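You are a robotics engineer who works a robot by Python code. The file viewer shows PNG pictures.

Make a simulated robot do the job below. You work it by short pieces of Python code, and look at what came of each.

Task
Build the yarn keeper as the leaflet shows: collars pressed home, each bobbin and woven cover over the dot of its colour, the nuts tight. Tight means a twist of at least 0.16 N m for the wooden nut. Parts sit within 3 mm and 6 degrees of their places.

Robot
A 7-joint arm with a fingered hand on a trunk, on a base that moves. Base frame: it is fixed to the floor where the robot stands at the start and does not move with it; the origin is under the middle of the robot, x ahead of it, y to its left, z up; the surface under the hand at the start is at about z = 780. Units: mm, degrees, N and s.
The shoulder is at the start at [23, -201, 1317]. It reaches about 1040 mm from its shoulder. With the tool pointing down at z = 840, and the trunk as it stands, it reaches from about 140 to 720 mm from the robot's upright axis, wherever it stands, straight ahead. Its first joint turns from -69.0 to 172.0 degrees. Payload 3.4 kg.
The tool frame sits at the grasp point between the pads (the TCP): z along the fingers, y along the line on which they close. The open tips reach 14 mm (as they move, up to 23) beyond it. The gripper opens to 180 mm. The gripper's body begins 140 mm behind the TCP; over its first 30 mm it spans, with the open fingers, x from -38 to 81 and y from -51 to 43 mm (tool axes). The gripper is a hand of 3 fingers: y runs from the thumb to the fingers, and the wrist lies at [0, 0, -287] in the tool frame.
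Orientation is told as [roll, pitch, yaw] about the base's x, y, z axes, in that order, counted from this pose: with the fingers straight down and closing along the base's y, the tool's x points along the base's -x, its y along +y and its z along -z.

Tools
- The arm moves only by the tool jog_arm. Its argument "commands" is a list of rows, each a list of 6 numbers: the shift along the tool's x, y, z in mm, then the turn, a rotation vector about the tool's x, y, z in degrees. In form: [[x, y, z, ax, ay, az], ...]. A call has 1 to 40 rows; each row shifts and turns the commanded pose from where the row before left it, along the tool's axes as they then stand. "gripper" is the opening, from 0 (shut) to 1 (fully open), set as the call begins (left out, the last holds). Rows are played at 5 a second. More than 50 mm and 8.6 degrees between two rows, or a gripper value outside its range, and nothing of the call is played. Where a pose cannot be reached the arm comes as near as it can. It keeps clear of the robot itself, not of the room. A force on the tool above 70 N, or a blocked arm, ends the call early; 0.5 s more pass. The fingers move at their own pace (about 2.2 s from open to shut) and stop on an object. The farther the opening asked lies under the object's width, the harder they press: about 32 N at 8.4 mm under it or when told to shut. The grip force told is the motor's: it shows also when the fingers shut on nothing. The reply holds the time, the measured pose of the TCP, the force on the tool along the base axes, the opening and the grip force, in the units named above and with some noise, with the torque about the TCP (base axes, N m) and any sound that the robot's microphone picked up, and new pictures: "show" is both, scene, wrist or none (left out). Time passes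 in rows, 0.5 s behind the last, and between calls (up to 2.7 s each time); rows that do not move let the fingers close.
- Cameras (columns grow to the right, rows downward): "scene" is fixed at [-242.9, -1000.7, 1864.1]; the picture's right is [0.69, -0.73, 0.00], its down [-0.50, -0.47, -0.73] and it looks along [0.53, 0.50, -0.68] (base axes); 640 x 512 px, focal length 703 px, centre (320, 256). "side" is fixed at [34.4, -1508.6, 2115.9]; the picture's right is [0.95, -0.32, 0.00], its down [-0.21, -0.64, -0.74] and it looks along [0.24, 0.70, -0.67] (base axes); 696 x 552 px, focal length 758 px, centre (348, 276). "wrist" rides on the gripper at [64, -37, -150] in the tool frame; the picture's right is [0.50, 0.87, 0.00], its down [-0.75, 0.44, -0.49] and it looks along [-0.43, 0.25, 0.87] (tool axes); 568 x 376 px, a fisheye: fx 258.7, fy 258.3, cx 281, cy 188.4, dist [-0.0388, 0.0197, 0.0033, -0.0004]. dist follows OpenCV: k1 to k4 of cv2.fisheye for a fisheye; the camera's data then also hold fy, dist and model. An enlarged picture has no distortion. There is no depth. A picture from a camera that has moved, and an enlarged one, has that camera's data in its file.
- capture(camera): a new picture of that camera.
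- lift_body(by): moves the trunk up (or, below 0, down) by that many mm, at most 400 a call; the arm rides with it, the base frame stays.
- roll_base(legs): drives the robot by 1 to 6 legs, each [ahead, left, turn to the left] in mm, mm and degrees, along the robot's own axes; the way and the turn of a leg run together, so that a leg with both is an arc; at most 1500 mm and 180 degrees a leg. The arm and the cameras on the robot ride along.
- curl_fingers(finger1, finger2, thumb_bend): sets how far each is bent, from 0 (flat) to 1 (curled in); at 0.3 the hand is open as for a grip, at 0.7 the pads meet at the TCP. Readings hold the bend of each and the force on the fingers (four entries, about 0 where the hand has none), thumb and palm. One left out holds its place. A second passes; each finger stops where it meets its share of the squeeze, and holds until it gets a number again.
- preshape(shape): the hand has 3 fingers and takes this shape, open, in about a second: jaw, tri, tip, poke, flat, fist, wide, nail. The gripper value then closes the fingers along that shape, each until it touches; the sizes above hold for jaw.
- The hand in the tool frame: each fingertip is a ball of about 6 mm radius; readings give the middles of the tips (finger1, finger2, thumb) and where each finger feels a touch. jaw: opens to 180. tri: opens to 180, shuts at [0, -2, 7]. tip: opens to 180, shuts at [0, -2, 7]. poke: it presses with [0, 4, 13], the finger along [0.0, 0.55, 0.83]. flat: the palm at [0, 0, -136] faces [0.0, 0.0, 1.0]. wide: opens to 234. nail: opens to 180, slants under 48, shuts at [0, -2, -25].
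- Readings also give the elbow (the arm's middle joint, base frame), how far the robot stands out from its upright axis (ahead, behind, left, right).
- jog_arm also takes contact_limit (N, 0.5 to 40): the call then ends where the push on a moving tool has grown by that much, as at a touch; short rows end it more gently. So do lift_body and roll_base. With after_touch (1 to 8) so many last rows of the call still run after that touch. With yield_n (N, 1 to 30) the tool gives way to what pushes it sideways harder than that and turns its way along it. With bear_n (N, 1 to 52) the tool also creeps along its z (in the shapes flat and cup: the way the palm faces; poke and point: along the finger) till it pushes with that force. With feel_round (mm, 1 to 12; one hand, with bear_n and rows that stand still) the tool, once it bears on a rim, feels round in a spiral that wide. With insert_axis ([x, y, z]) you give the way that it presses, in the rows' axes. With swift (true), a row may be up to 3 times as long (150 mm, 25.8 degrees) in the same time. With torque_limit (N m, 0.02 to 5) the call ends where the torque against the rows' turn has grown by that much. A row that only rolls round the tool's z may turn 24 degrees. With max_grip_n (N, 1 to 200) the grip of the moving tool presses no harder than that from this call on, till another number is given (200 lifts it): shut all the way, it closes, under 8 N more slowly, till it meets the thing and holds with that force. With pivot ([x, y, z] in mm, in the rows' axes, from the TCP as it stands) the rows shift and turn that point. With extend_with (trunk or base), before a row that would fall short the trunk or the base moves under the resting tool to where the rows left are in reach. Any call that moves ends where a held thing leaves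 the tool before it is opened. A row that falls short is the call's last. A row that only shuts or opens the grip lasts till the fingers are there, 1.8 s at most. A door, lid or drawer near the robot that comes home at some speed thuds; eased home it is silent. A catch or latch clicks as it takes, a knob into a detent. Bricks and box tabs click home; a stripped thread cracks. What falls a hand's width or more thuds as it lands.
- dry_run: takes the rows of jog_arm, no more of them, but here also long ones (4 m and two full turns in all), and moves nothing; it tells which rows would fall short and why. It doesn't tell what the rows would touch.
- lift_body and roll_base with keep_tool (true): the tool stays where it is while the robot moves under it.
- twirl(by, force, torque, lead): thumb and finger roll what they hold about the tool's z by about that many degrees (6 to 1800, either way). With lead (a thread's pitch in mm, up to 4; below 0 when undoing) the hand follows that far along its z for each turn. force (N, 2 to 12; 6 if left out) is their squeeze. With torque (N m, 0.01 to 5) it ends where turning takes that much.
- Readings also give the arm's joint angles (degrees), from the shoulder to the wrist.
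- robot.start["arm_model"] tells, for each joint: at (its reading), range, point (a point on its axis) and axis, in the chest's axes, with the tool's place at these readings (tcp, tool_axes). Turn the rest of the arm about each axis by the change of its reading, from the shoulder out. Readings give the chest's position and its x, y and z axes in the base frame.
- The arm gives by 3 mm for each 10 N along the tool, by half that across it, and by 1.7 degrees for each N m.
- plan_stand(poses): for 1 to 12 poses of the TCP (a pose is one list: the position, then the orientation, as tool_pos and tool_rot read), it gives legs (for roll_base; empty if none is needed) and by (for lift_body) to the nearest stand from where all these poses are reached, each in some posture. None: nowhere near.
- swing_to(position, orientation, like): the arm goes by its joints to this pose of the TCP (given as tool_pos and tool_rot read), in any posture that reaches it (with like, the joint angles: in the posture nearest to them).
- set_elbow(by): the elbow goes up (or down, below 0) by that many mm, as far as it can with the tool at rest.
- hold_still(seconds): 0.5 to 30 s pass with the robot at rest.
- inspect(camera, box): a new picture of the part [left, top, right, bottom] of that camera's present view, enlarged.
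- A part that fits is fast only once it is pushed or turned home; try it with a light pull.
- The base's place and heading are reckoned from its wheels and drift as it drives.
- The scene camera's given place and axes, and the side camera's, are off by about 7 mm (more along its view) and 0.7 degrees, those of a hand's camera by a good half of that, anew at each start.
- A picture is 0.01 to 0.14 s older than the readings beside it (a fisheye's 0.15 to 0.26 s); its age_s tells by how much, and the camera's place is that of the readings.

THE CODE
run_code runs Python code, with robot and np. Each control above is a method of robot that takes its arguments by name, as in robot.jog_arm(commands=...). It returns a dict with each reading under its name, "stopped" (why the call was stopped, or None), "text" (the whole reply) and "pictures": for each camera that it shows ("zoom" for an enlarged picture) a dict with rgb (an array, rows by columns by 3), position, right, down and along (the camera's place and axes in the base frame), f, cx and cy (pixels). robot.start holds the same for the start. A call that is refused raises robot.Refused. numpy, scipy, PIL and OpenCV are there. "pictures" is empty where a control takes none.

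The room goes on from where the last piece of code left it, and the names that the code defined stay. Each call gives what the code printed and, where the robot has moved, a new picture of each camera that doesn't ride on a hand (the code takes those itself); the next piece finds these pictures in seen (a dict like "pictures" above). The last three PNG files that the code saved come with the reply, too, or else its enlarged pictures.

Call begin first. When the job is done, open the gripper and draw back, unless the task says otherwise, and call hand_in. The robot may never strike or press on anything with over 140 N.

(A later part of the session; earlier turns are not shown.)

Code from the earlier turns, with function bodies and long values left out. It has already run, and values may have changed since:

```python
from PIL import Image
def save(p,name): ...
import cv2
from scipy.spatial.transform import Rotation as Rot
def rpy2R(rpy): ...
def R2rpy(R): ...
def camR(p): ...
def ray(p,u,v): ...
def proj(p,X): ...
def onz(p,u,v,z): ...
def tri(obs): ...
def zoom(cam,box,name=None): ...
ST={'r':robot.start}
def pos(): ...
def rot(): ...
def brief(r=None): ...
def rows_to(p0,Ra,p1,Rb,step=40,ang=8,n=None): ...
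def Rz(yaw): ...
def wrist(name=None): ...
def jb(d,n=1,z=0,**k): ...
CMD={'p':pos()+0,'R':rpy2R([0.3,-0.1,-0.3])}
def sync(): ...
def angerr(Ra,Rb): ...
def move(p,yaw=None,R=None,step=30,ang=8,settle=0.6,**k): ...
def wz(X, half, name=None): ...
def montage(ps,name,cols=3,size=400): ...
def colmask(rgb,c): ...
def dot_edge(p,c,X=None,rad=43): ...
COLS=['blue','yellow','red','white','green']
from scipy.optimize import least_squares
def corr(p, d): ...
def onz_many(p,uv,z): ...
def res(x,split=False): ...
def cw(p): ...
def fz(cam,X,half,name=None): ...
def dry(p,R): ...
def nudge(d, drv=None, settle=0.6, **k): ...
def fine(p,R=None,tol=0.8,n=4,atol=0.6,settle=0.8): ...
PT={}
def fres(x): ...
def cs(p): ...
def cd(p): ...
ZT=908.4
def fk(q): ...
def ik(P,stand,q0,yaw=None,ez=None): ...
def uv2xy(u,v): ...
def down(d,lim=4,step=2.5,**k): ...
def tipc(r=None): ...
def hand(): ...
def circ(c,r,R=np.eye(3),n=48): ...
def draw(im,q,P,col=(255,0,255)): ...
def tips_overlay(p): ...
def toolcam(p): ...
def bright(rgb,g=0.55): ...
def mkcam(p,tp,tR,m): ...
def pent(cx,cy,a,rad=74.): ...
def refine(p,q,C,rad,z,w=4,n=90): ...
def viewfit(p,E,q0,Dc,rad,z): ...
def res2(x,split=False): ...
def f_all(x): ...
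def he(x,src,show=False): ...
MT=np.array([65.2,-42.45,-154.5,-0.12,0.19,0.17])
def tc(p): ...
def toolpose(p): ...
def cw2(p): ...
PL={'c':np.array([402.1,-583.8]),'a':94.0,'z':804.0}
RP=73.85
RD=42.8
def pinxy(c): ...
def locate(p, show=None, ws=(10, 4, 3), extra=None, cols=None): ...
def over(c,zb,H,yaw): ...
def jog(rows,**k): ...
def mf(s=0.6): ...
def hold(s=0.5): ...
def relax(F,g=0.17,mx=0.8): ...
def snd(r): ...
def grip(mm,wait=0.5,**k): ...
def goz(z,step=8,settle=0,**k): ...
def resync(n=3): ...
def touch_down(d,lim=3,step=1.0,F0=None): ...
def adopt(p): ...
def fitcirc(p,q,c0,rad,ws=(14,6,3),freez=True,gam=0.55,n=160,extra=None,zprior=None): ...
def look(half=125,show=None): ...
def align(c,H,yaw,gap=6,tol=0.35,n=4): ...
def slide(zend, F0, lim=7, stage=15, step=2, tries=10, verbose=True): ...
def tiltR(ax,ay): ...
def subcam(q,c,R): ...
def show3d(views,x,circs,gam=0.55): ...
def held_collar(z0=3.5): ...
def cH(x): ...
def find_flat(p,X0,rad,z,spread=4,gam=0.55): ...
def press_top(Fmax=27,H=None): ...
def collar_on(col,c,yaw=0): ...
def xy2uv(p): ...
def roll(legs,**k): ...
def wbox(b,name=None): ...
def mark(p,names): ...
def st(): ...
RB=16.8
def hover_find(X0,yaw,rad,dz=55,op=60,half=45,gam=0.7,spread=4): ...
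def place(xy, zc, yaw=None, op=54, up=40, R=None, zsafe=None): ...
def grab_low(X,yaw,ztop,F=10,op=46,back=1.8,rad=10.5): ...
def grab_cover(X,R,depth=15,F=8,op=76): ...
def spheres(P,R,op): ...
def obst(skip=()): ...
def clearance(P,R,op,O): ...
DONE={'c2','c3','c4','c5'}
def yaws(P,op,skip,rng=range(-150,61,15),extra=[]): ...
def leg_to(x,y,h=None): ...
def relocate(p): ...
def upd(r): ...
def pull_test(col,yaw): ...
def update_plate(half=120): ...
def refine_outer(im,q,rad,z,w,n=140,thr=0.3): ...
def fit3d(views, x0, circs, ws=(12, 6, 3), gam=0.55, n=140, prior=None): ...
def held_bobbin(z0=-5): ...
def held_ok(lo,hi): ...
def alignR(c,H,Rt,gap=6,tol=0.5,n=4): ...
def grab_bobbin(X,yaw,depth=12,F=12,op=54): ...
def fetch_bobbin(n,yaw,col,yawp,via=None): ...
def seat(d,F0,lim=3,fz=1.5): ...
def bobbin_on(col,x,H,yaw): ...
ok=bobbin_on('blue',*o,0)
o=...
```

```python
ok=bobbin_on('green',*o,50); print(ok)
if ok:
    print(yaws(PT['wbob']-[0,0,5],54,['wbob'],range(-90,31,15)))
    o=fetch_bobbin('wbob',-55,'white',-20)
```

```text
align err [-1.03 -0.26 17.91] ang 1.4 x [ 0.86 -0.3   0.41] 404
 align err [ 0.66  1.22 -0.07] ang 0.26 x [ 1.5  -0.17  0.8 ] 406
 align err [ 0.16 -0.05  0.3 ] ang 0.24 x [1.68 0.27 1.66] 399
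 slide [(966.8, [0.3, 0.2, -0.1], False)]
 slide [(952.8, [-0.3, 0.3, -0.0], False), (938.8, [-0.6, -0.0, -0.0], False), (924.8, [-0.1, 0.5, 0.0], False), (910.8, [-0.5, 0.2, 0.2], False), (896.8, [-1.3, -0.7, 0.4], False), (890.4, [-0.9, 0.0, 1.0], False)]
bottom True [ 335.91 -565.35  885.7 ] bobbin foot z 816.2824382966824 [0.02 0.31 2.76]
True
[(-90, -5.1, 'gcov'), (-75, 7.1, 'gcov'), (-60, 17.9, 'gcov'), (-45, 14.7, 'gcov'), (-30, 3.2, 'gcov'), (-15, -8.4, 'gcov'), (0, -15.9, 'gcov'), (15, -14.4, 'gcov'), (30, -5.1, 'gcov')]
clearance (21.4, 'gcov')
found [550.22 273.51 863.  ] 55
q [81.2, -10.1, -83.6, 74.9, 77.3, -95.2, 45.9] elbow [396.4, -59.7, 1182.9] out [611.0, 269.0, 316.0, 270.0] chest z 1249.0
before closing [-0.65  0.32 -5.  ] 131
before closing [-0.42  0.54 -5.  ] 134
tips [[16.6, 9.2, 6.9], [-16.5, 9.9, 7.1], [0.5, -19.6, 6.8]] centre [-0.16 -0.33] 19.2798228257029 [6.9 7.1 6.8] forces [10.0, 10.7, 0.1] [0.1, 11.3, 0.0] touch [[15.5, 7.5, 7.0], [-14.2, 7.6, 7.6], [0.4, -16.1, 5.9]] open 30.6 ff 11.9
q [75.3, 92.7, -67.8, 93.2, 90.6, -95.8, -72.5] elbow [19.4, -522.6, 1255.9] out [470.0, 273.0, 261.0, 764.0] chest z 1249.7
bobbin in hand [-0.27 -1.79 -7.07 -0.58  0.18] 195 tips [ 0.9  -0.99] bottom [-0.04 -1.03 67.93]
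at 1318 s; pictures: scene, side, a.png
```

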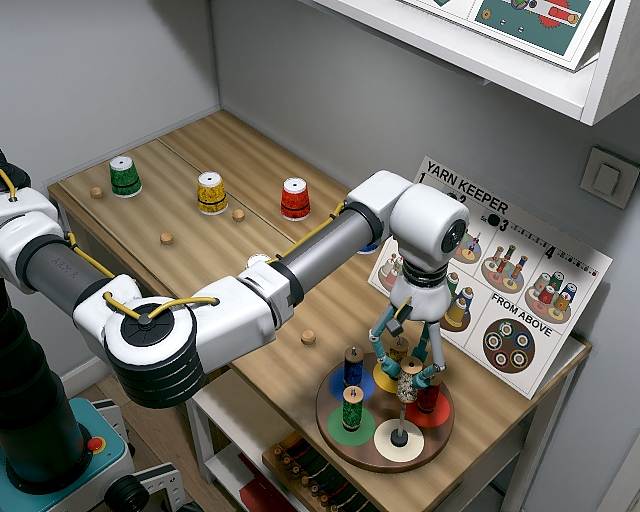

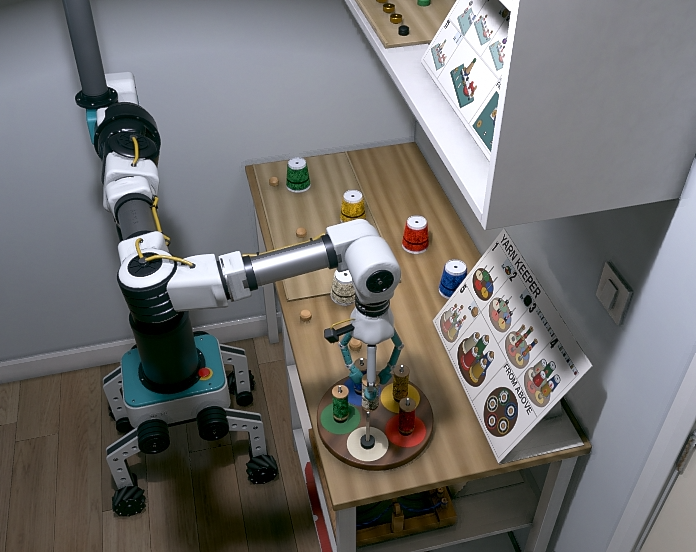

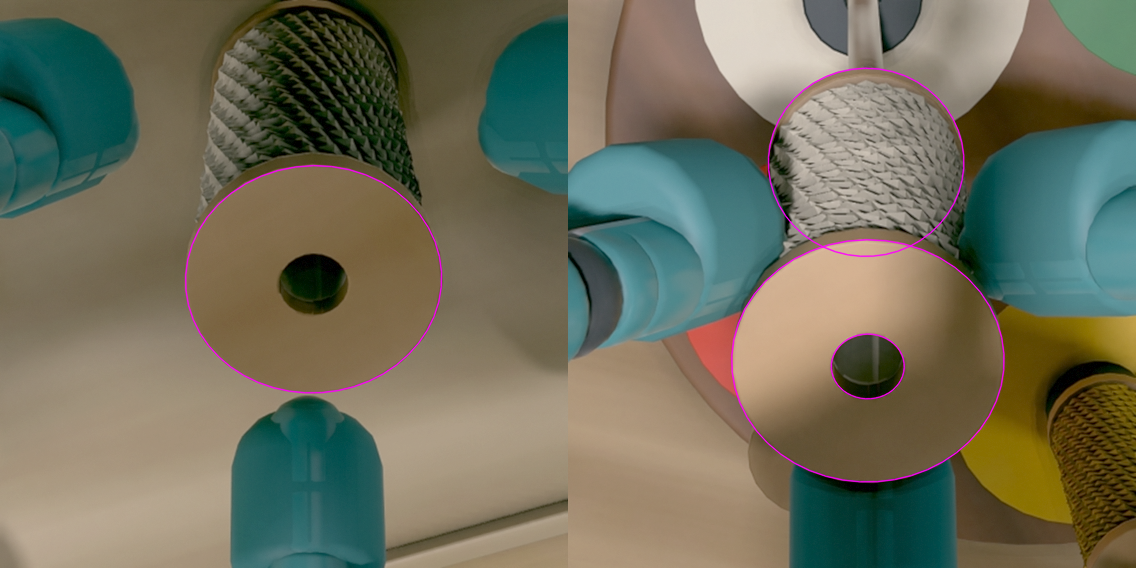

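```python
ok=bobbin_on('white',*o,-20); print(ok)
move([*PL['c'],975],yaw=0,gripper=1.0,settle=1.5); p=update_plate(105)
P,R,x,inl=locate(p); q=mkcam(p,P,R,MT); im=p['rgb'].copy()
for c in COLS:
    cc,inl=fitcirc(p,q,[*pinxy(c),891],RB,ws=(6,4,2),gam=0.8); print(c,cc-[*pinxy(c),0],inl)
    draw(im,q,circ([*pinxy(c),891],RB)); draw(im,q,circ([*pinxy(c),ZT],3),(255,255,0))
Image.fromarray(cv2.resize(im,None,fx=1.5,fy=1.5)).save('a.png')
a=fz('side',np.r_[PL['c'],850],55,'b.png')
```

```text
align err [ 3.44  0.13 18.39] ang 0.6 x [ 0.51  0.58 -0.03] 304
 align err [-0.37 -1.17 -0.35] ang 0.62 x [ 1.63 -0.11  1.35] 324
 align err [0.33 0.24 0.07] ang 0.6 x [0.99 0.54 1.62] 325
 slide [(965.3, [-0.0, -0.4, -0.5], False)]
 slide [(951.3, [0.1, -0.1, -0.1], False), (937.3, [0.0, -0.3, 0.1], False), (923.3, [0.3, -0.3, -0.1], False), (909.3, [0.3, -0.1, 0.1], False), (895.3, [0.6, -0.2, 0.1], False), (888.9, [0.6, -0.2, -0.4], False)]
bottom True [ 367.24 -644.11  883.9 ] bobbin foot z 815.9713447900913 [0.41 0.31 3.92]
True
plate now [ 404.44 -583.2 ] 93.94628825535442 x [ 1.06  0.38  1.2   0.   -0.01 -0.04] 493
blue [  0.38  -1.45 893.38] 103
yellow [ -1.26   0.35 893.93] 85
red [ -1.2   -0.11 894.29] 102
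white [  0.2   -0.53 893.58] 131
green [  1.09  -0.36 893.64] 149
at 1357 s; pictures: scene, side, a.png, b.png
```

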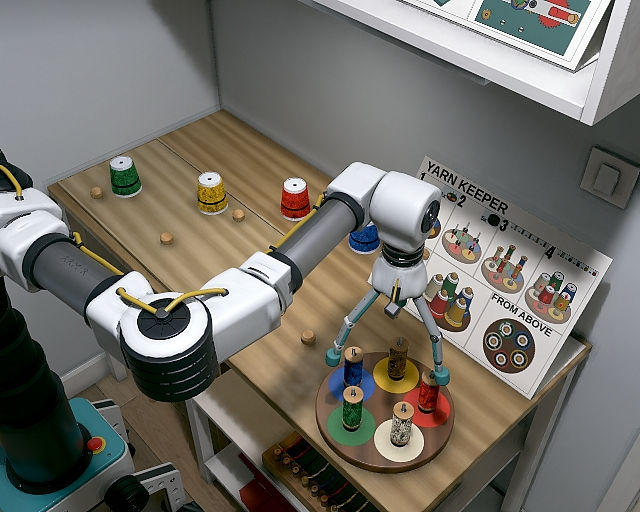

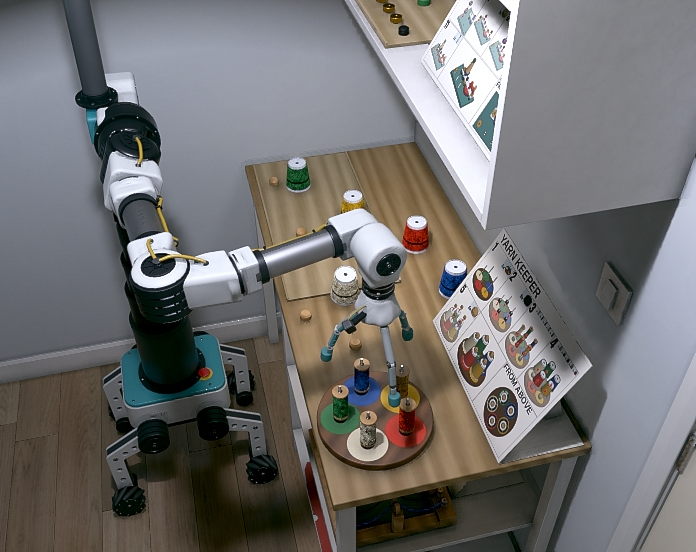

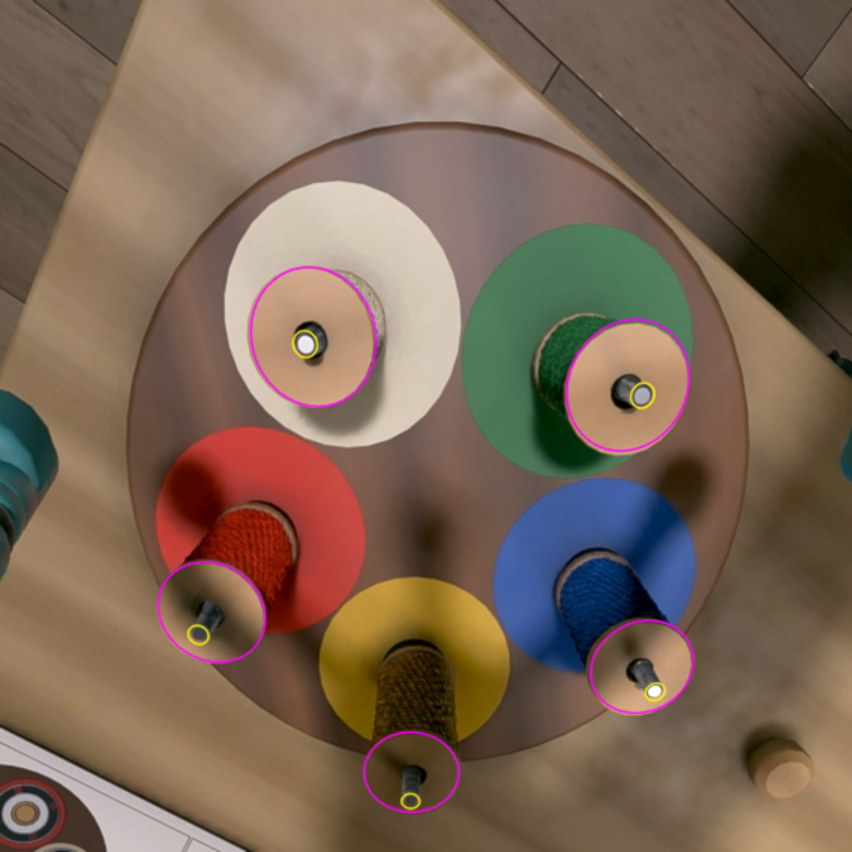

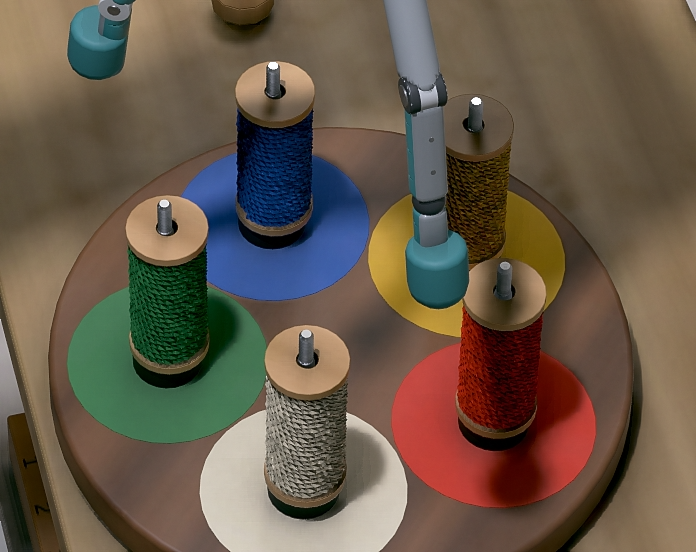

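```python
RI=24.05
def find_cover(p,X0,tilt=(0,0),spread=4,free=False):
    q=cw2(p); V=[(p,q)]; best=None
    cc=[(RI,0),(4.85,2.5*-1,0.0),(37.1,-79,0.5,2,'outer')]
    for dx in (-spread,0,spread):
        for dy in (-spread,0,spread):
            x0=[X0[0]+dx,X0[1]+dy,X0[2],*tilt]
            x,inl=fit3d(V,x0,cc,ws=(14,7,3),gam=0.8,n=100,prior=[0.01,0.01,2,0.02 if free else 2,0.02 if free else 2])
            if best is None or inl>best[1]: best=(x,inl)
    print('cover found',*best)
    return best[0],best[1],show3d(V,best[0],[(RI,0),(4.85,-2.5),(37.1,-79)],0.8)
def held_cover(z0=-8):
    p=wz(pos()+[0,0,-10],80); q=tc(p); c0=tipc()[0]; V=[(p,q)]; best=None
    cc=[(RI,0),(4.85,2.5,0.0),(37.1,79,0.5,2,'outer')]
    for dx,dy,ax,ay in ((0,0,0,0),(1,0,0,0),(-1,0,0,0),(0,1,0,0),(0,-1,0,0),(0,0,2,0),(0,0,-2,0),(0,0,0,2),(0,0,0,-2)):
        x0=[c0[0]+dx,c0[1]+dy,z0,ax,ay]
        x,inl=fit3d(V,x0,cc,ws=(8,5,3),gam=0.8,prior=[0.02,0.02,0.5,0.01,0.01])
        if best is None or inl>best[1]: best=(x,inl)
    x,inl=best; print('cover in hand',x,inl,'tips',c0)
    return x,show3d(V,x,[(RI,0),(4.85,2.5),(37.1,79)],0.8)
def hover_cover(n,yaw,ztop):
    X0=PT[n].copy(); X0[2]=ztop
    print('clearance',clearance(X0-[0,0,8],Rz(yaw),76,obst([n])))
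    goz(max(CMD['p'][2],955),20)
    move([500,-280,955],yaw=yaw,gripper=76/180,settle=0)
    move([X0[0]-20,X0[1],945],yaw=yaw,settle=0.5); resync()
    move([X0[0],X0[1],ztop+50],yaw=yaw,step=15,settle=1.0); st()
    p=wz(X0-[0,0,20],62); adopt(p)
    return find_cover(p,X0)
print(dry([738,-260,852],Rz(25)))
x,inl,im=hover_cover('bcov',25,860); Image.fromarray(im).save('a.png'); w=wrist('b.png')
```

```text
every row is in reach
fingertips at the last pose, as now bent (base frame): [[640.0, -252.0, 847.0], [792.0, -181.0, 846.0], [777.0, -347.0, 847.0]]
clearance (119.4, 'rcov')
q [80.9, 27.1, -74.2, 54.8, 75.5, -92.8, -92.1] elbow [366.3, -305.0, 1191.5] out [798.0, 270.0, 261.0, 432.0] chest z 1250.8
cover found [ 735.07 -261.19  869.62    1.49   -0.57] 90
at 1365 s; pictures: scene, side, a.png, b.png
```

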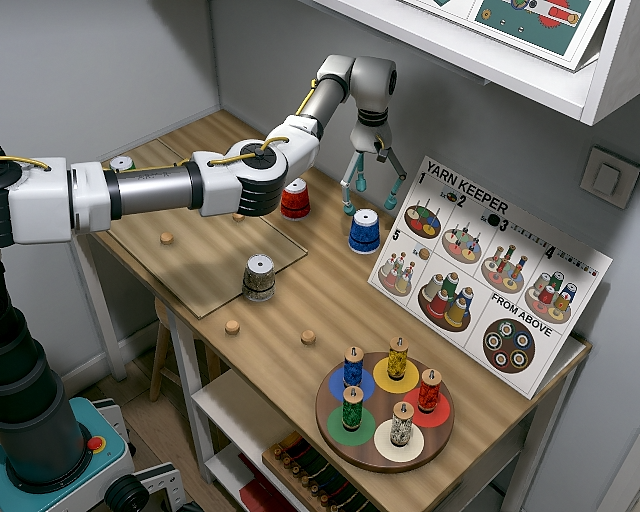

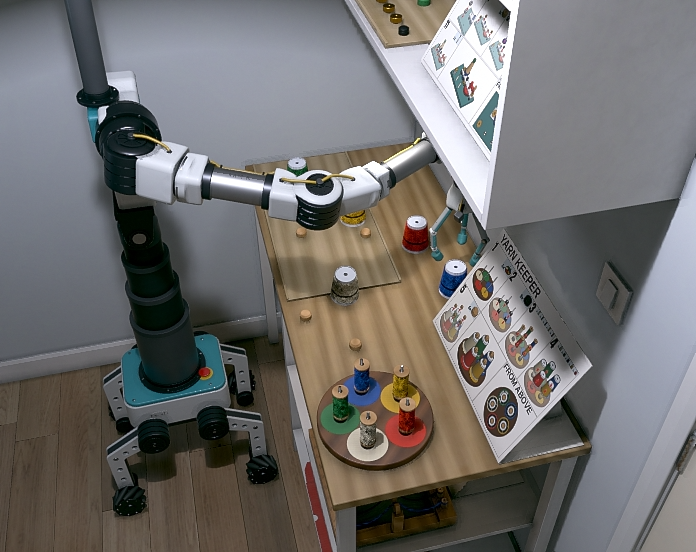

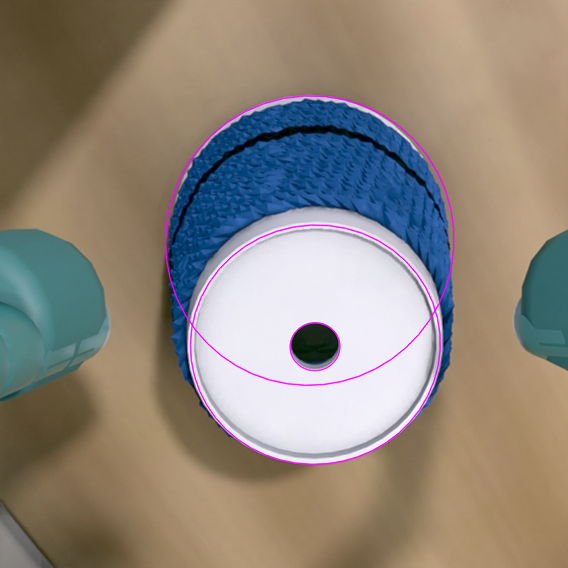

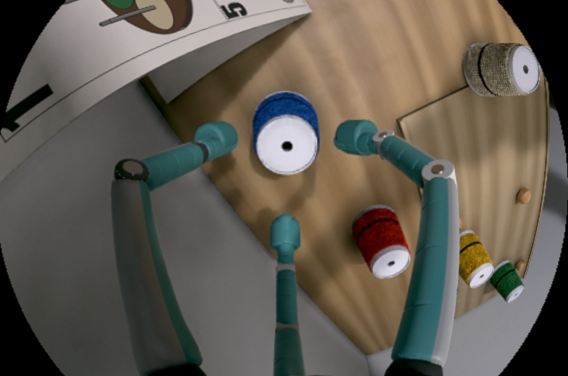

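```python
def fit3d(views,x0,circs,ws=(12,6,3),gam=0.55,n=140,prior=None,xp=None):
    x=np.array(x0,float); xp=np.array(x0,float) if xp is None else np.array(xp,float); ims=[{'rgb':bright(p['rgb'],gam)} for p,q in views]
    for w in ws:
        R=tiltR(*x[3:5]); E=[]
        for im,(p,q) in zip(ims,views):
            sq=subcam(q,x[:3],R); Ev=[]
            for cc in circs:
                nn=n if cc[0]>8 else n//2
                e=refine_outer(im['rgb'],sq,cc[0],cc[1],w=w*1.5,n=nn) if len(cc)>4 else refine(im,sq,np.zeros(2),cc[0],cc[1],w=w,n=nn)
                if len(cc)>2 and len(e):
                    Pm=onz_many(sq,e,cc[1])[:,:2]; d=sq['position'][:2]/np.linalg.norm(sq['position'][:2]); dd=(Pm@d)/np.linalg.norm(Pm,axis=1)
                    e=e[(dd>cc[2])&(dd<(cc[3] if len(cc)>3 else 2))]
                Ev.append(e)
            E.append(Ev)
        def raw(x):
            R=tiltR(*x[3:5]); o=[np.zeros(0)]
            for Ev,(p,q) in zip(E,views):
                sq=subcam(q,x[:3],R)
                for e,cc in zip(Ev,circs):
                    if len(e): o.append(np.linalg.norm(onz_many(sq,e,cc[1])[:,:2],axis=1)-cc[0])
            return np.concatenate(o)
        fs=0.35 if w>7 else 0.15
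        def f(x):
            o=raw(x); o=np.sign(o)*fs*np.sqrt(np.log1p((o/fs)**2))
            return np.r_[o,(x-xp)*np.array(prior)] if prior is not None else o
        x=least_squares(f,x).x
    return x,int((np.abs(raw(x))<0.18).sum())
def covc(s): return [(25.5,0,-2,-0.1),(4.85,2.5*s,-0.2),(36.8,79*s,0.6,2,'outer')]
def find_cover(p,X0,tilt=(0,0),spread=4,free=False):
    q=cw2(p); V=[(p,q)]; best=None
    for dx in (-spread,0,spread):
        for dy in (-spread,0,spread):
            x0=[X0[0]+dx,X0[1]+dy,X0[2],*tilt]
            x,inl=fit3d(V,x0,covc(-1),ws=(14,7,3),gam=0.8,n=100,prior=[0.001,0.001,0.3 if free else 2,0.02 if free else 2,0.02 if free else 2])
            if best is None or inl>best[1]: best=(x,inl)
    print('cover found',*best)
    return best[0],best[1],show3d(V,best[0],[(25.5,0),(4.85,-2.5),(36.8,-79)],0.8)
def held_cover(z0=-8,zw=0.25):
    p=wz(pos()+[0,0,-10],80); q=tc(p); c0=tipc()[0]; V=[(p,q)]; best=None
    for dx,dy,ax,ay in ((0,0,0,0),(1.5,0,0,0),(-1.5,0,0,0),(0,1.5,0,0),(0,-1.5,0,0),(0,0,2,0),(0,0,-2,0),(0,0,0,2),(0,0,0,-2)):
        x0=[c0[0]+dx,c0[1]+dy,z0,ax,ay]
        x,inl=fit3d(V,x0,covc(1),ws=(10,5,3),gam=0.8,prior=[0.02,0.02,zw,0.02,0.02],xp=[c0[0],c0[1],z0,0,0])
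        if best is None or inl>best[1]: best=(x,inl)
    x,inl=best; print('cover in hand',x,inl,'tips',c0)
    return x,show3d(V,x,[(25.5,0),(4.85,2.5),(36.8,79)],0.8)
X0=PT['bcov'].copy(); X0[2]=860
p=wz(X0-[0,0,20],62); adopt(p); x,inl,im=find_cover(p,X0); Image.fromarray(im).save('a.png')
```

```text
cover found [ 736.79 -258.19  860.17   -0.18    0.12] 86
at 1365 s; pictures: a.png
```

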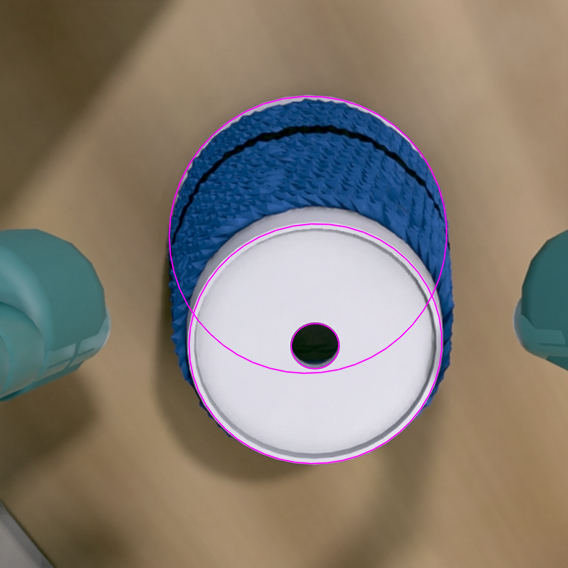

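```python
def grab_cover(X,R,depth=14,F=8,op=74):
    ax=-R[:,2]
    move(X+ax*22-R@[0,0.8,0],R=R,step=8,gripper=op/180,settle=0.6)
    n=int(np.ceil((22+depth-7)/2.5)); r=jog([[0,0,(22+depth-7)/n,0,0,0]]*n,contact_limit=4)
    if r['stopped']:
        F_=mf(); rem=(CMD['p']-X)@ax+depth-7; print('stopped on the way down',CMD['p'],F_,rem)
        if np.linalg.norm(F_)<1.2 and rem>1: r=jog([[0,0,rem/np.ceil(rem/2),0,0,0]]*int(np.ceil(rem/2)),contact_limit=4)
    hold(0.5)
    for i in range(2):
        p=wz(X-ax*5,80); V=[(p,tc(p))]
        x,inl=fit3d(V,[0,0.8,7-depth,0,0],covc(1),ws=(14,7,3),gam=0.8,prior=[0.01,0.01,0.5,0.05,0.05]); print('before closing',x,inl)
        e=x[:2]-[0,0.8]
        if inl<40 or np.hypot(*e)>5 or np.hypot(*e)<1.0 or i==1: break
        nudge(CMD['R']@np.r_[e,0])
    im=show3d(V,x,[(25.5,0),(4.85,2.5),(36.8,79)],0.8)
    if inl<40 or np.hypot(*e)>3 or (CMD['p']-X)@ax>0: print('NOT closing'); return False,im,x
    grip(0,1.6,max_grip_n=F); hand()
    return held_ok(50,66),im,x
def carry_cover(col,yawp,z0,im2):
    goz(CMD['p'][2]+12,4); goz(965,20); move([520,-280,1000],step=25,settle=0)
    move([*pinxy(col),1000],yaw=yawp,settle=1.0); resync(); st()
    x,im3=held_cover(z0); Image.fromarray(np.hstack([im2,im3])).save('a.png'); return x
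ok,im2,xb=grab_cover(x[:3],Rz(25)); print(ok)
if ok:
    xh=carry_cover('blue',4,xb[2],im2)
    p=wz([*PL['c'],804],115); P,R,x_,inl=locate(p,'b.png'); print(x_,inl)
else: Image.fromarray(im2).save('a.png')
```

```text
before closing [-0.51  1.09 -8.72  0.07  0.24] 132
tips [[30.0, 17.2, 7.0], [-30.5, 18.3, 6.4], [0.0, -31.8, 7.4]] centre [-0.53  2.21] 34.013894057662846 [7.  6.4 7.4] forces [7.9, 7.7, 0.0] [0.0, 7.1, 0.0] touch [[26.0, 17.3, 8.2], [-26.2, 17.0, 7.9], [-0.5, -27.6, 7.4]] open 55.1 ff 7.7
True
q [70.3, 90.8, -62.1, 112.5, 92.3, -96.3, -75.4] elbow [30.0, -521.3, 1255.6] out [488.0, 273.0, 261.0, 661.0] chest z 1248.7
cover in hand [-0.99  2.64 -9.39  0.4   0.23] 116 tips [-0.56  2.2 ]
[ 0.14  0.26  0.14 -0.03 -0.01 -0.03] 407
at 1383 s; pictures: scene, side, a.png, b.png
```

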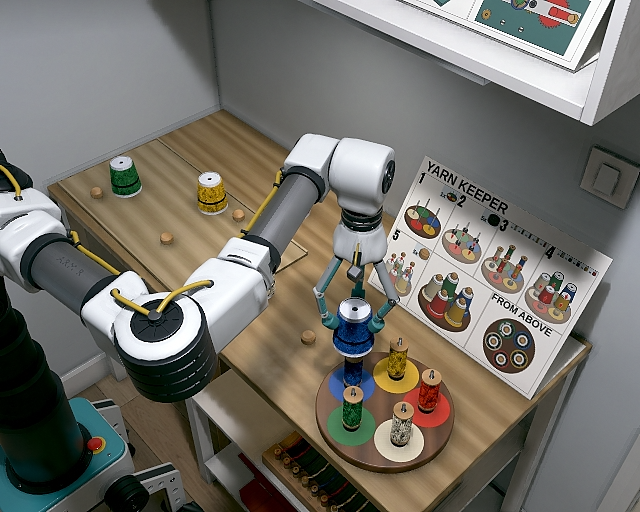

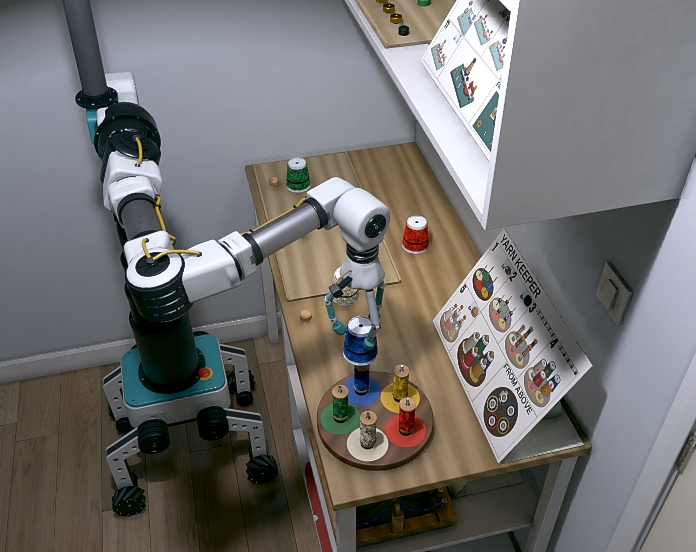

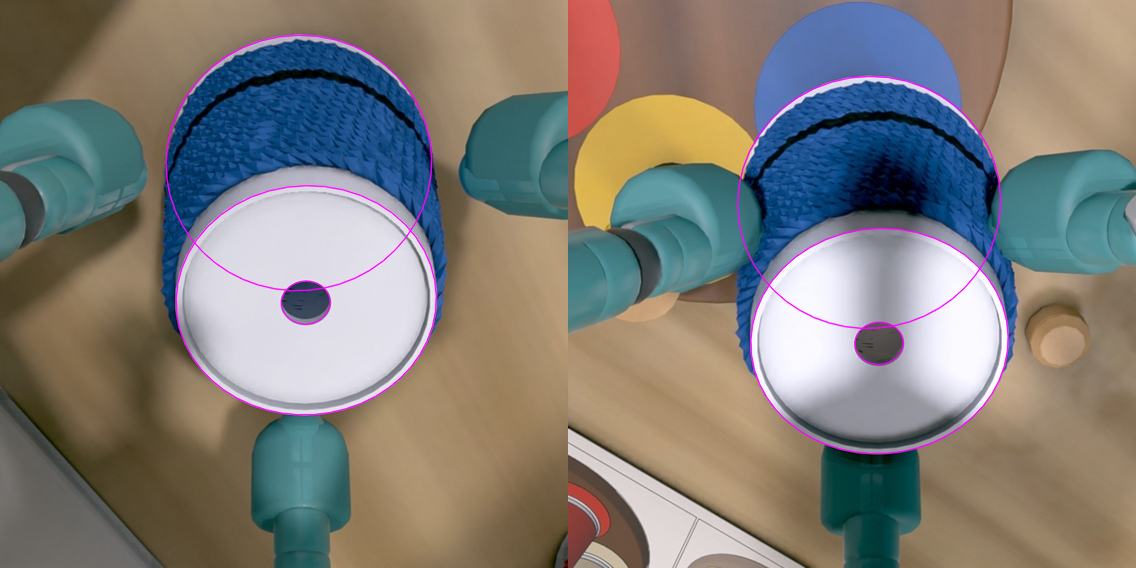

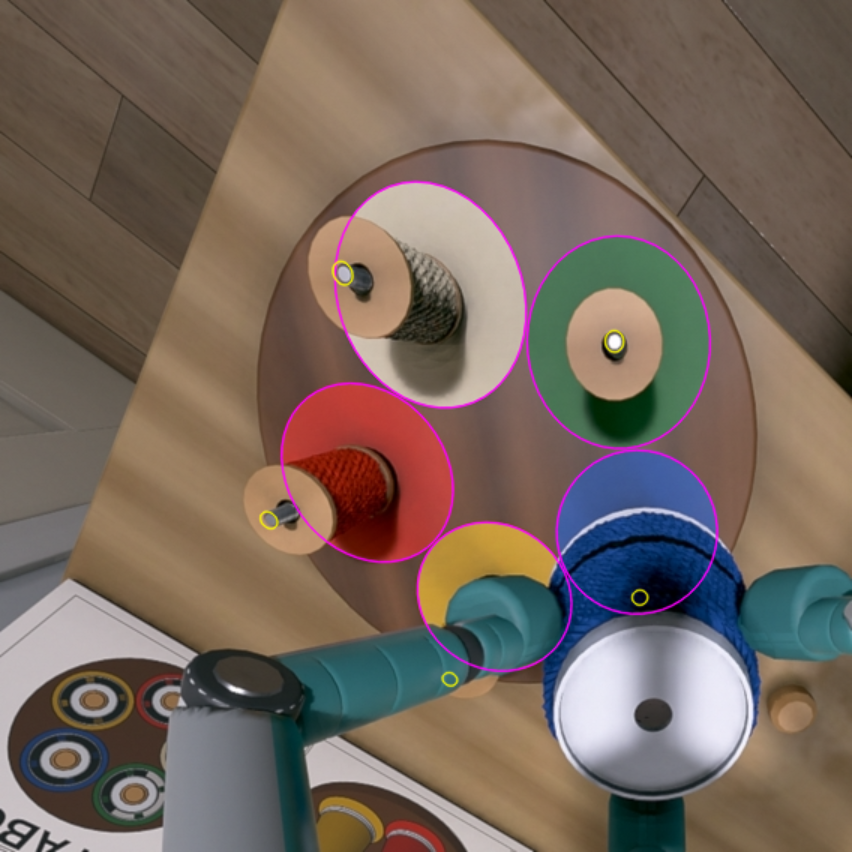

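```python
COVON=[]; HELD={'cov':None}
def visible(q,X,P,R):
    o=np.array(q['position']); t=np.linspace(0.02,0.9,60); S=X[:,None,:]+(o-X)[:,None,:]*t[None,:,None]
    vis=np.ones(len(X),bool)
    for c in COLS:
        r=np.linalg.norm(S[...,:2]-pinxy(c),axis=2); z=S[...,2]
        if c in COVON: vis&=~((z>812)&(z<898)&(r<39.5-(z-815)*0.135)).any(1)
        else: vis&=~((z<893)&(r<18.5)).any(1)
    T=(S-P)@R
    if HELD['cov'] is not None:
        h=HELD['cov']; z=T[...,2]-h[2]; r=np.linalg.norm(T[...,:2]-h[:2],axis=2)
        vis&=~((z>-1)&(z<82)&(r<28+z*0.135)).any(1)
    for s_ in spheres(np.zeros(3),np.eye(3),ST['r']['opening'])[:-1]:
        vis&=~(np.linalg.norm(T-s_[:3],axis=2)<s_[3]+3).any(1)
    return vis
def locate(p,show=None,ws=(8,4,3)):
    P0,R0_=toolpose(p); Dc=pent(*PL['c'],PL['a'],RP); x=np.zeros(6)
    def cam(x): return mkcam(p,P0+x[:3],Rot.from_rotvec(np.radians(x[3:])).as_matrix()@R0_,MT)
    for w in ws:
        q=cam(x); E=[]
        for i in range(5):
            e=refine(p,q,Dc[i],RD,PL['z'],w=w,n=150)
            if len(e):
                X=onz_many(q,e,PL['z']); d=X[:,:2]-Dc[i]; X[:,:2]=Dc[i]+d/np.linalg.norm(d,axis=1)[:,None]*RD
                e=e[visible(q,X,P0+x[:3],R0_)]
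            E.append(e)
        def raw(x):
            q=cam(x); return np.concatenate([np.zeros(0)]+[np.linalg.norm(onz_many(q,E[i],PL['z'])[:,:2]-Dc[i],axis=1)-RD for i in range(5) if len(E[i])])
        fs=0.5 if w>5 else 0.15
        def f(x):
            o=raw(x); o=np.sign(o)*fs*np.sqrt(np.log1p((o/fs)**2))
            return np.r_[o,x[3:5]*3,x[5]*0.3,x[:2]*0.02,(x[2]-0.7)*0.15]
        x=least_squares(f,x).x
    inl=int((np.abs(raw(x))<0.25).sum())
    if show:
        im=p['rgb'].copy(); q=cam(x)
        for i in range(5):
            for u,v in E[i]: cv2.circle(im,(int(round(u)),int(round(v))),1,(255,0,255),-1)
            draw(im,q,circ(np.r_[Dc[i],ZT],3),(255,255,0))
        Image.fromarray(cv2.resize(im,None,fx=1.5,fy=1.5)).save(show)
    return P0+x[:3],Rot.from_rotvec(np.radians(x[3:])).as_matrix()@R0_,x,inl
def look(half=125,show=None):
    p=wz([*PL['c'],804],half); P,R,x,inl=locate(p,show)
    ok=inl>50 and np.linalg.norm(x[:3])<6
    if ok: CMD['p']=P.copy(); CMD['R']=R.copy()
    else: print('locate doubtful',x,inl)
    return P,R,x,inl,ok
def cover_on(col,x,yaw):
    HELD['cov']=x[:3].copy(); Rt=Rz(yaw)@tiltR(*x[3:5]).T; H=x[:3]+tiltR(*x[3:5])@[0,0,4.]
    if not alignR(col,H,Rt,gap=88,tol=1.0,n=3): print('not aligned'); return False
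    F0=mf()
    if not slide(ZT+H[2]+7,F0,lim=3.5,step=3,stage=45,tries=0): return False
    hold(0.5)
    if not alignR(col,H,Rt,gap=7,tol=0.7,n=3): print('not aligned low'); return False
    if not slide(ZT+H[2]-10,F0,lim=3,step=1.0,stage=20,tries=0): return False
    t=seat(13,F0); print('bottom',t,CMD['p'],'cover top z',CMD['p'][2]-x[2],mf()-F0)
    if not t: return False
    nudge([0,0,0.8],settle=0); grip(67); HELD['cov']=None; COVON.append(col); DONE.add(col[0]+'cov'); goz(945,8,0.5); return True
print(cover_on('blue',xh,4))
p=wz([*pinxy('blue'),893],60,'a.png'); a=fz('scene',np.r_[PL['c'],850],70,'b.png')
```

```text
align err [-1.14  1.74  9.15] ang 0.86 x [0.15 0.26 0.26] 459
 align err [ 0.3   0.37 -0.01] ang 0.47 x [-0.74 -0.38  0.79] 464
 slide [(946.0, [0.2, -0.2, 0.2], False), (910.0, [0.2, -0.5, 0.9], False)]
 align err [1.07 2.16 0.64] ang 0.49 x [0.16 0.23 0.98] 436
 align err [-0.1  -1.36  0.09] ang 0.5 x [ 0.35 -0.31  0.9 ] 423
 align err [ 0.88  0.37 -0.62] ang 0.5 x [-0.24 -0.63  0.49] 427
 slide [(893.0, [0.2, -0.6, -0.1], False)]
bottom True [ 399.47 -511.76  885.1 ] cover top z 894.4930155519024 [-0.46 -1.15  3.19]
True
at 1409 s; pictures: scene, side, a.png, b.png
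```

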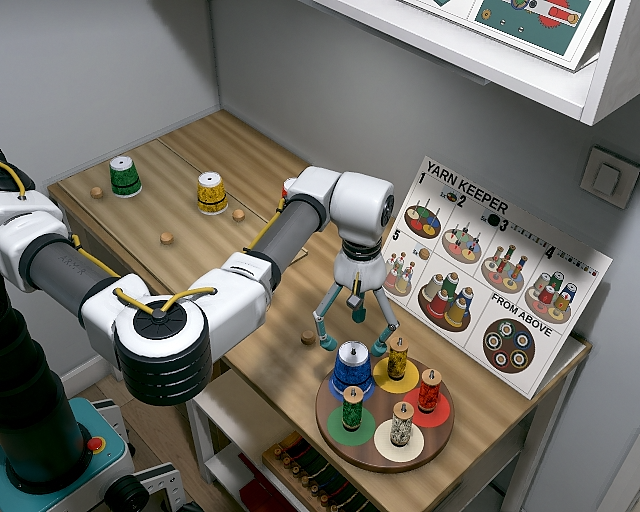

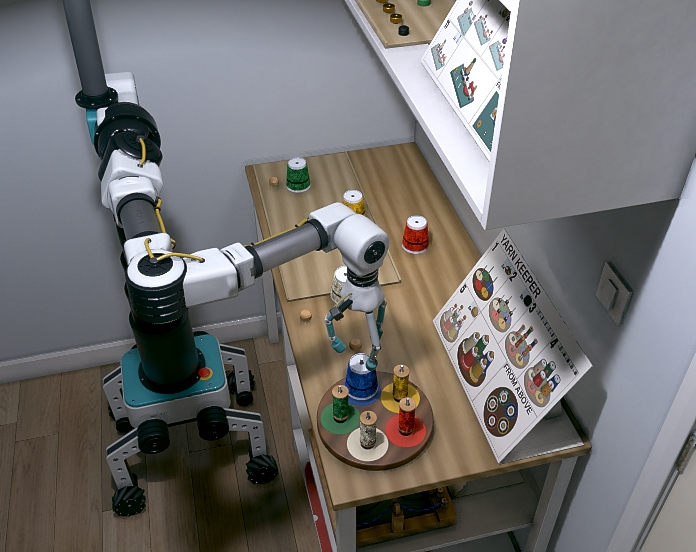

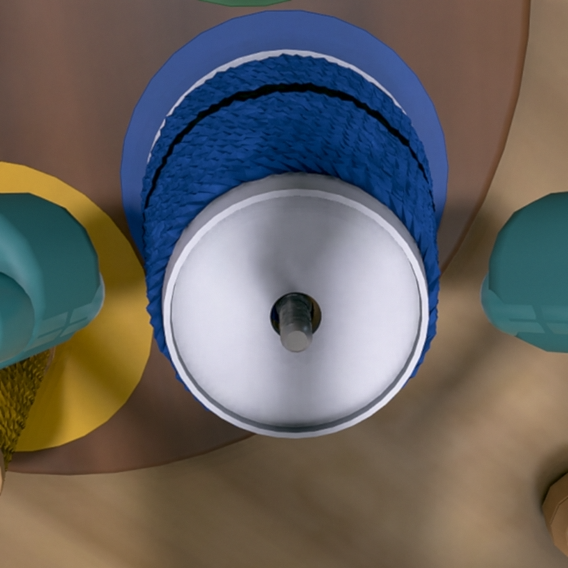

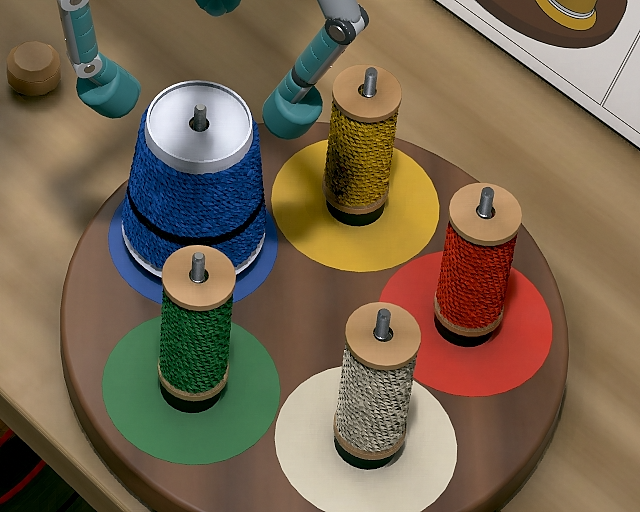

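```python
def alignR(c,H,Rt,gap=6,tol=0.5,n=4):
    tgt=np.r_[pinxy(c),ZT+gap]
    for i in range(n):
        P,R,x,inl,ok=look()
        if not ok: return False
        e=P+R@H-tgt; ae=angerr(R,Rt); print(' align err',e,'ang',round(ae,2),'x',x[:3],inl)
        if np.hypot(e[0],e[1])<tol and abs(e[2])<2 and ae<1.0: return True
        if i==n-1: break
        Rn=Rt if ae>0.7 else R
        g=0.65 if np.linalg.norm(e)<3 else 0.9
        move(tgt+(1-g)*e*[1,1,0]-Rn@H,R=Rn,step=8,ang=3,settle=0.8)
    return np.hypot(e[0],e[1])<max(1.0,tol*1.6)
def fetch_cover(n,yaw,ztop,col,yawp):
    x,inl,im=hover_cover(n,yaw,ztop)
    if inl<45: Image.fromarray(im).save('a.png'); return None
    ok,im2,xb=grab_cover(x[:3],Rz(yaw))
    if not ok: Image.fromarray(np.hstack([im,im2])).save('a.png'); return None
    return carry_cover(col,yawp,xb[2],im2)
xh=fetch_cover('rcov',0,860,'red',-20)
```

```text
clearance (76.0, 'n4')
q [78.5, 16.3, -72.9, 66.0, 72.5, -96.5, -46.5] elbow [389.5, -233.8, 1169.9] out [790.0, 270.0, 261.0, 366.0] chest z 1248.3
cover found [713.79 -60.85 860.08  -0.04   0.  ] 99
before closing [ 0.54  0.45 -8.92  0.14  0.01] 135
tips [[30.0, 18.2, 6.9], [-27.4, 16.5, 7.7], [0.1, -30.8, 7.3]] centre [1.76 1.81] 32.65169097701639 [6.9 7.7 7.3] forces [7.7, 7.4, 0.1] [0.0, 8.0, 0.1] touch [[26.6, 15.8, 7.0], [-24.3, 15.1, 7.7], [-0.3, -27.5, 7.4]] open 53.1 ff 8.3
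q [73.8, 79.7, -62.0, 81.5, 84.8, -99.4, -72.2] elbow [101.0, -515.0, 1236.6] out [558.0, 273.0, 261.0, 756.0] chest z 1251.1
cover in hand [ 0.57  2.67 -9.71 -0.02  0.05] 133 tips [0.82 2.43]
at 1437 s; pictures: scene, side, a.png
```

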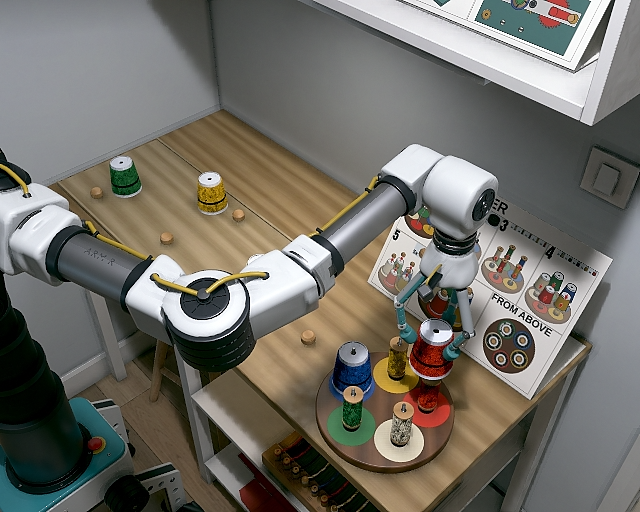

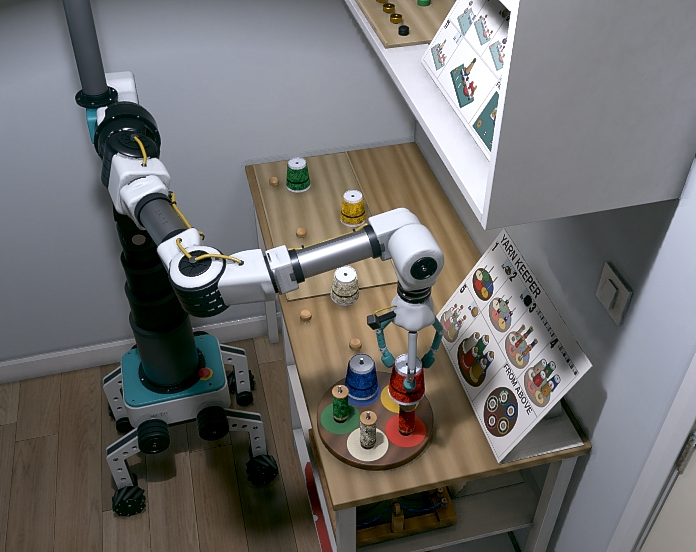

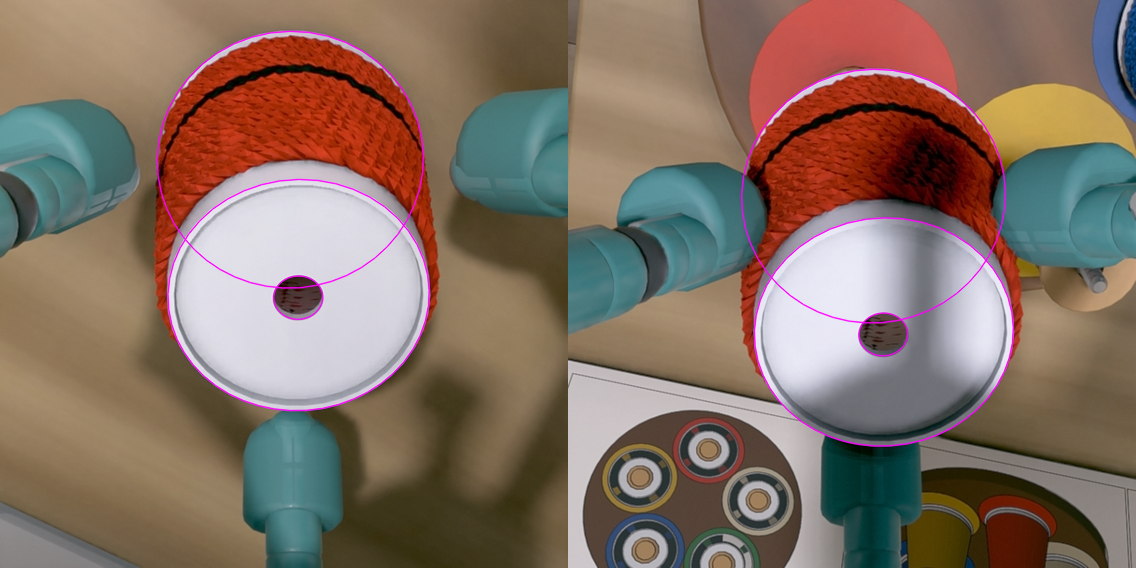

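```python
ok=cover_on('red',xh,-20); print(ok)
if ok:
    a=fz('scene',np.r_[PL['c'],850],70,'b.png')
    xh=fetch_cover('ycov',-20,868,'yellow',-68)
```

```text
align err [-1.08  5.52  8.73] ang 0.44 x [ 1.17 -0.19  0.29] 427
 align err [0.19 1.   0.54] ang 0.43 x [0.07 0.23 0.8 ] 430
 align err [-0.03 -0.5  -0.34] ang 0.44 x [-0.38  0.08  0.36] 428
 slide [(945.4, [0.1, -0.0, 0.5], False), (909.7, [0.2, -0.0, 0.4], False)]
 align err [-0.01 -0.63  0.38] ang 0.42 x [0.19 0.45 0.95] 407
 slide [(892.7, [0.1, -0.2, 0.3], False)]
bottom True [ 451.46 -643.17  885.4 ] cover top z 895.1080509243076 [-0.74  0.38  3.68]
True
clearance (51.8, 'n4')
q [78.3, 13.9, -79.7, 92.7, 76.7, -97.4, 3.6] elbow [391.3, -214.2, 1167.9] out [664.0, 270.0, 261.0, 334.0] chest z 1253.2
cover found [586.78  94.89 867.96   0.11  -0.07] 93
before closing [-0.42  0.47 -6.87 -0.67  0.74] 91
tips [[28.6, 16.5, 6.9], [-29.4, 16.9, 6.4], [0.3, -32.2, 7.4]] centre [-0.51  0.84] 33.052926080711195 [6.9 6.4 7.4] forces [6.4, 6.5, 0.1] [0.1, 7.0, 0.0] touch [[23.9, 16.5, 7.2], [-26.2, 14.9, 6.8], [1.0, -28.3, 6.9]] open 54.9 ff 8.2
q [80.0, 79.4, -69.8, 93.2, 87.8, -98.6, -11.7] elbow [104.9, -513.1, 1241.3] out [566.0, 273.0, 261.0, 648.0] chest z 1251.8
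cover in hand [-0.92  0.92 -6.83 -0.59 -0.13] 120 tips [0.38 0.31]
at 1491 s; pictures: scene, side, b.png, a.png
```

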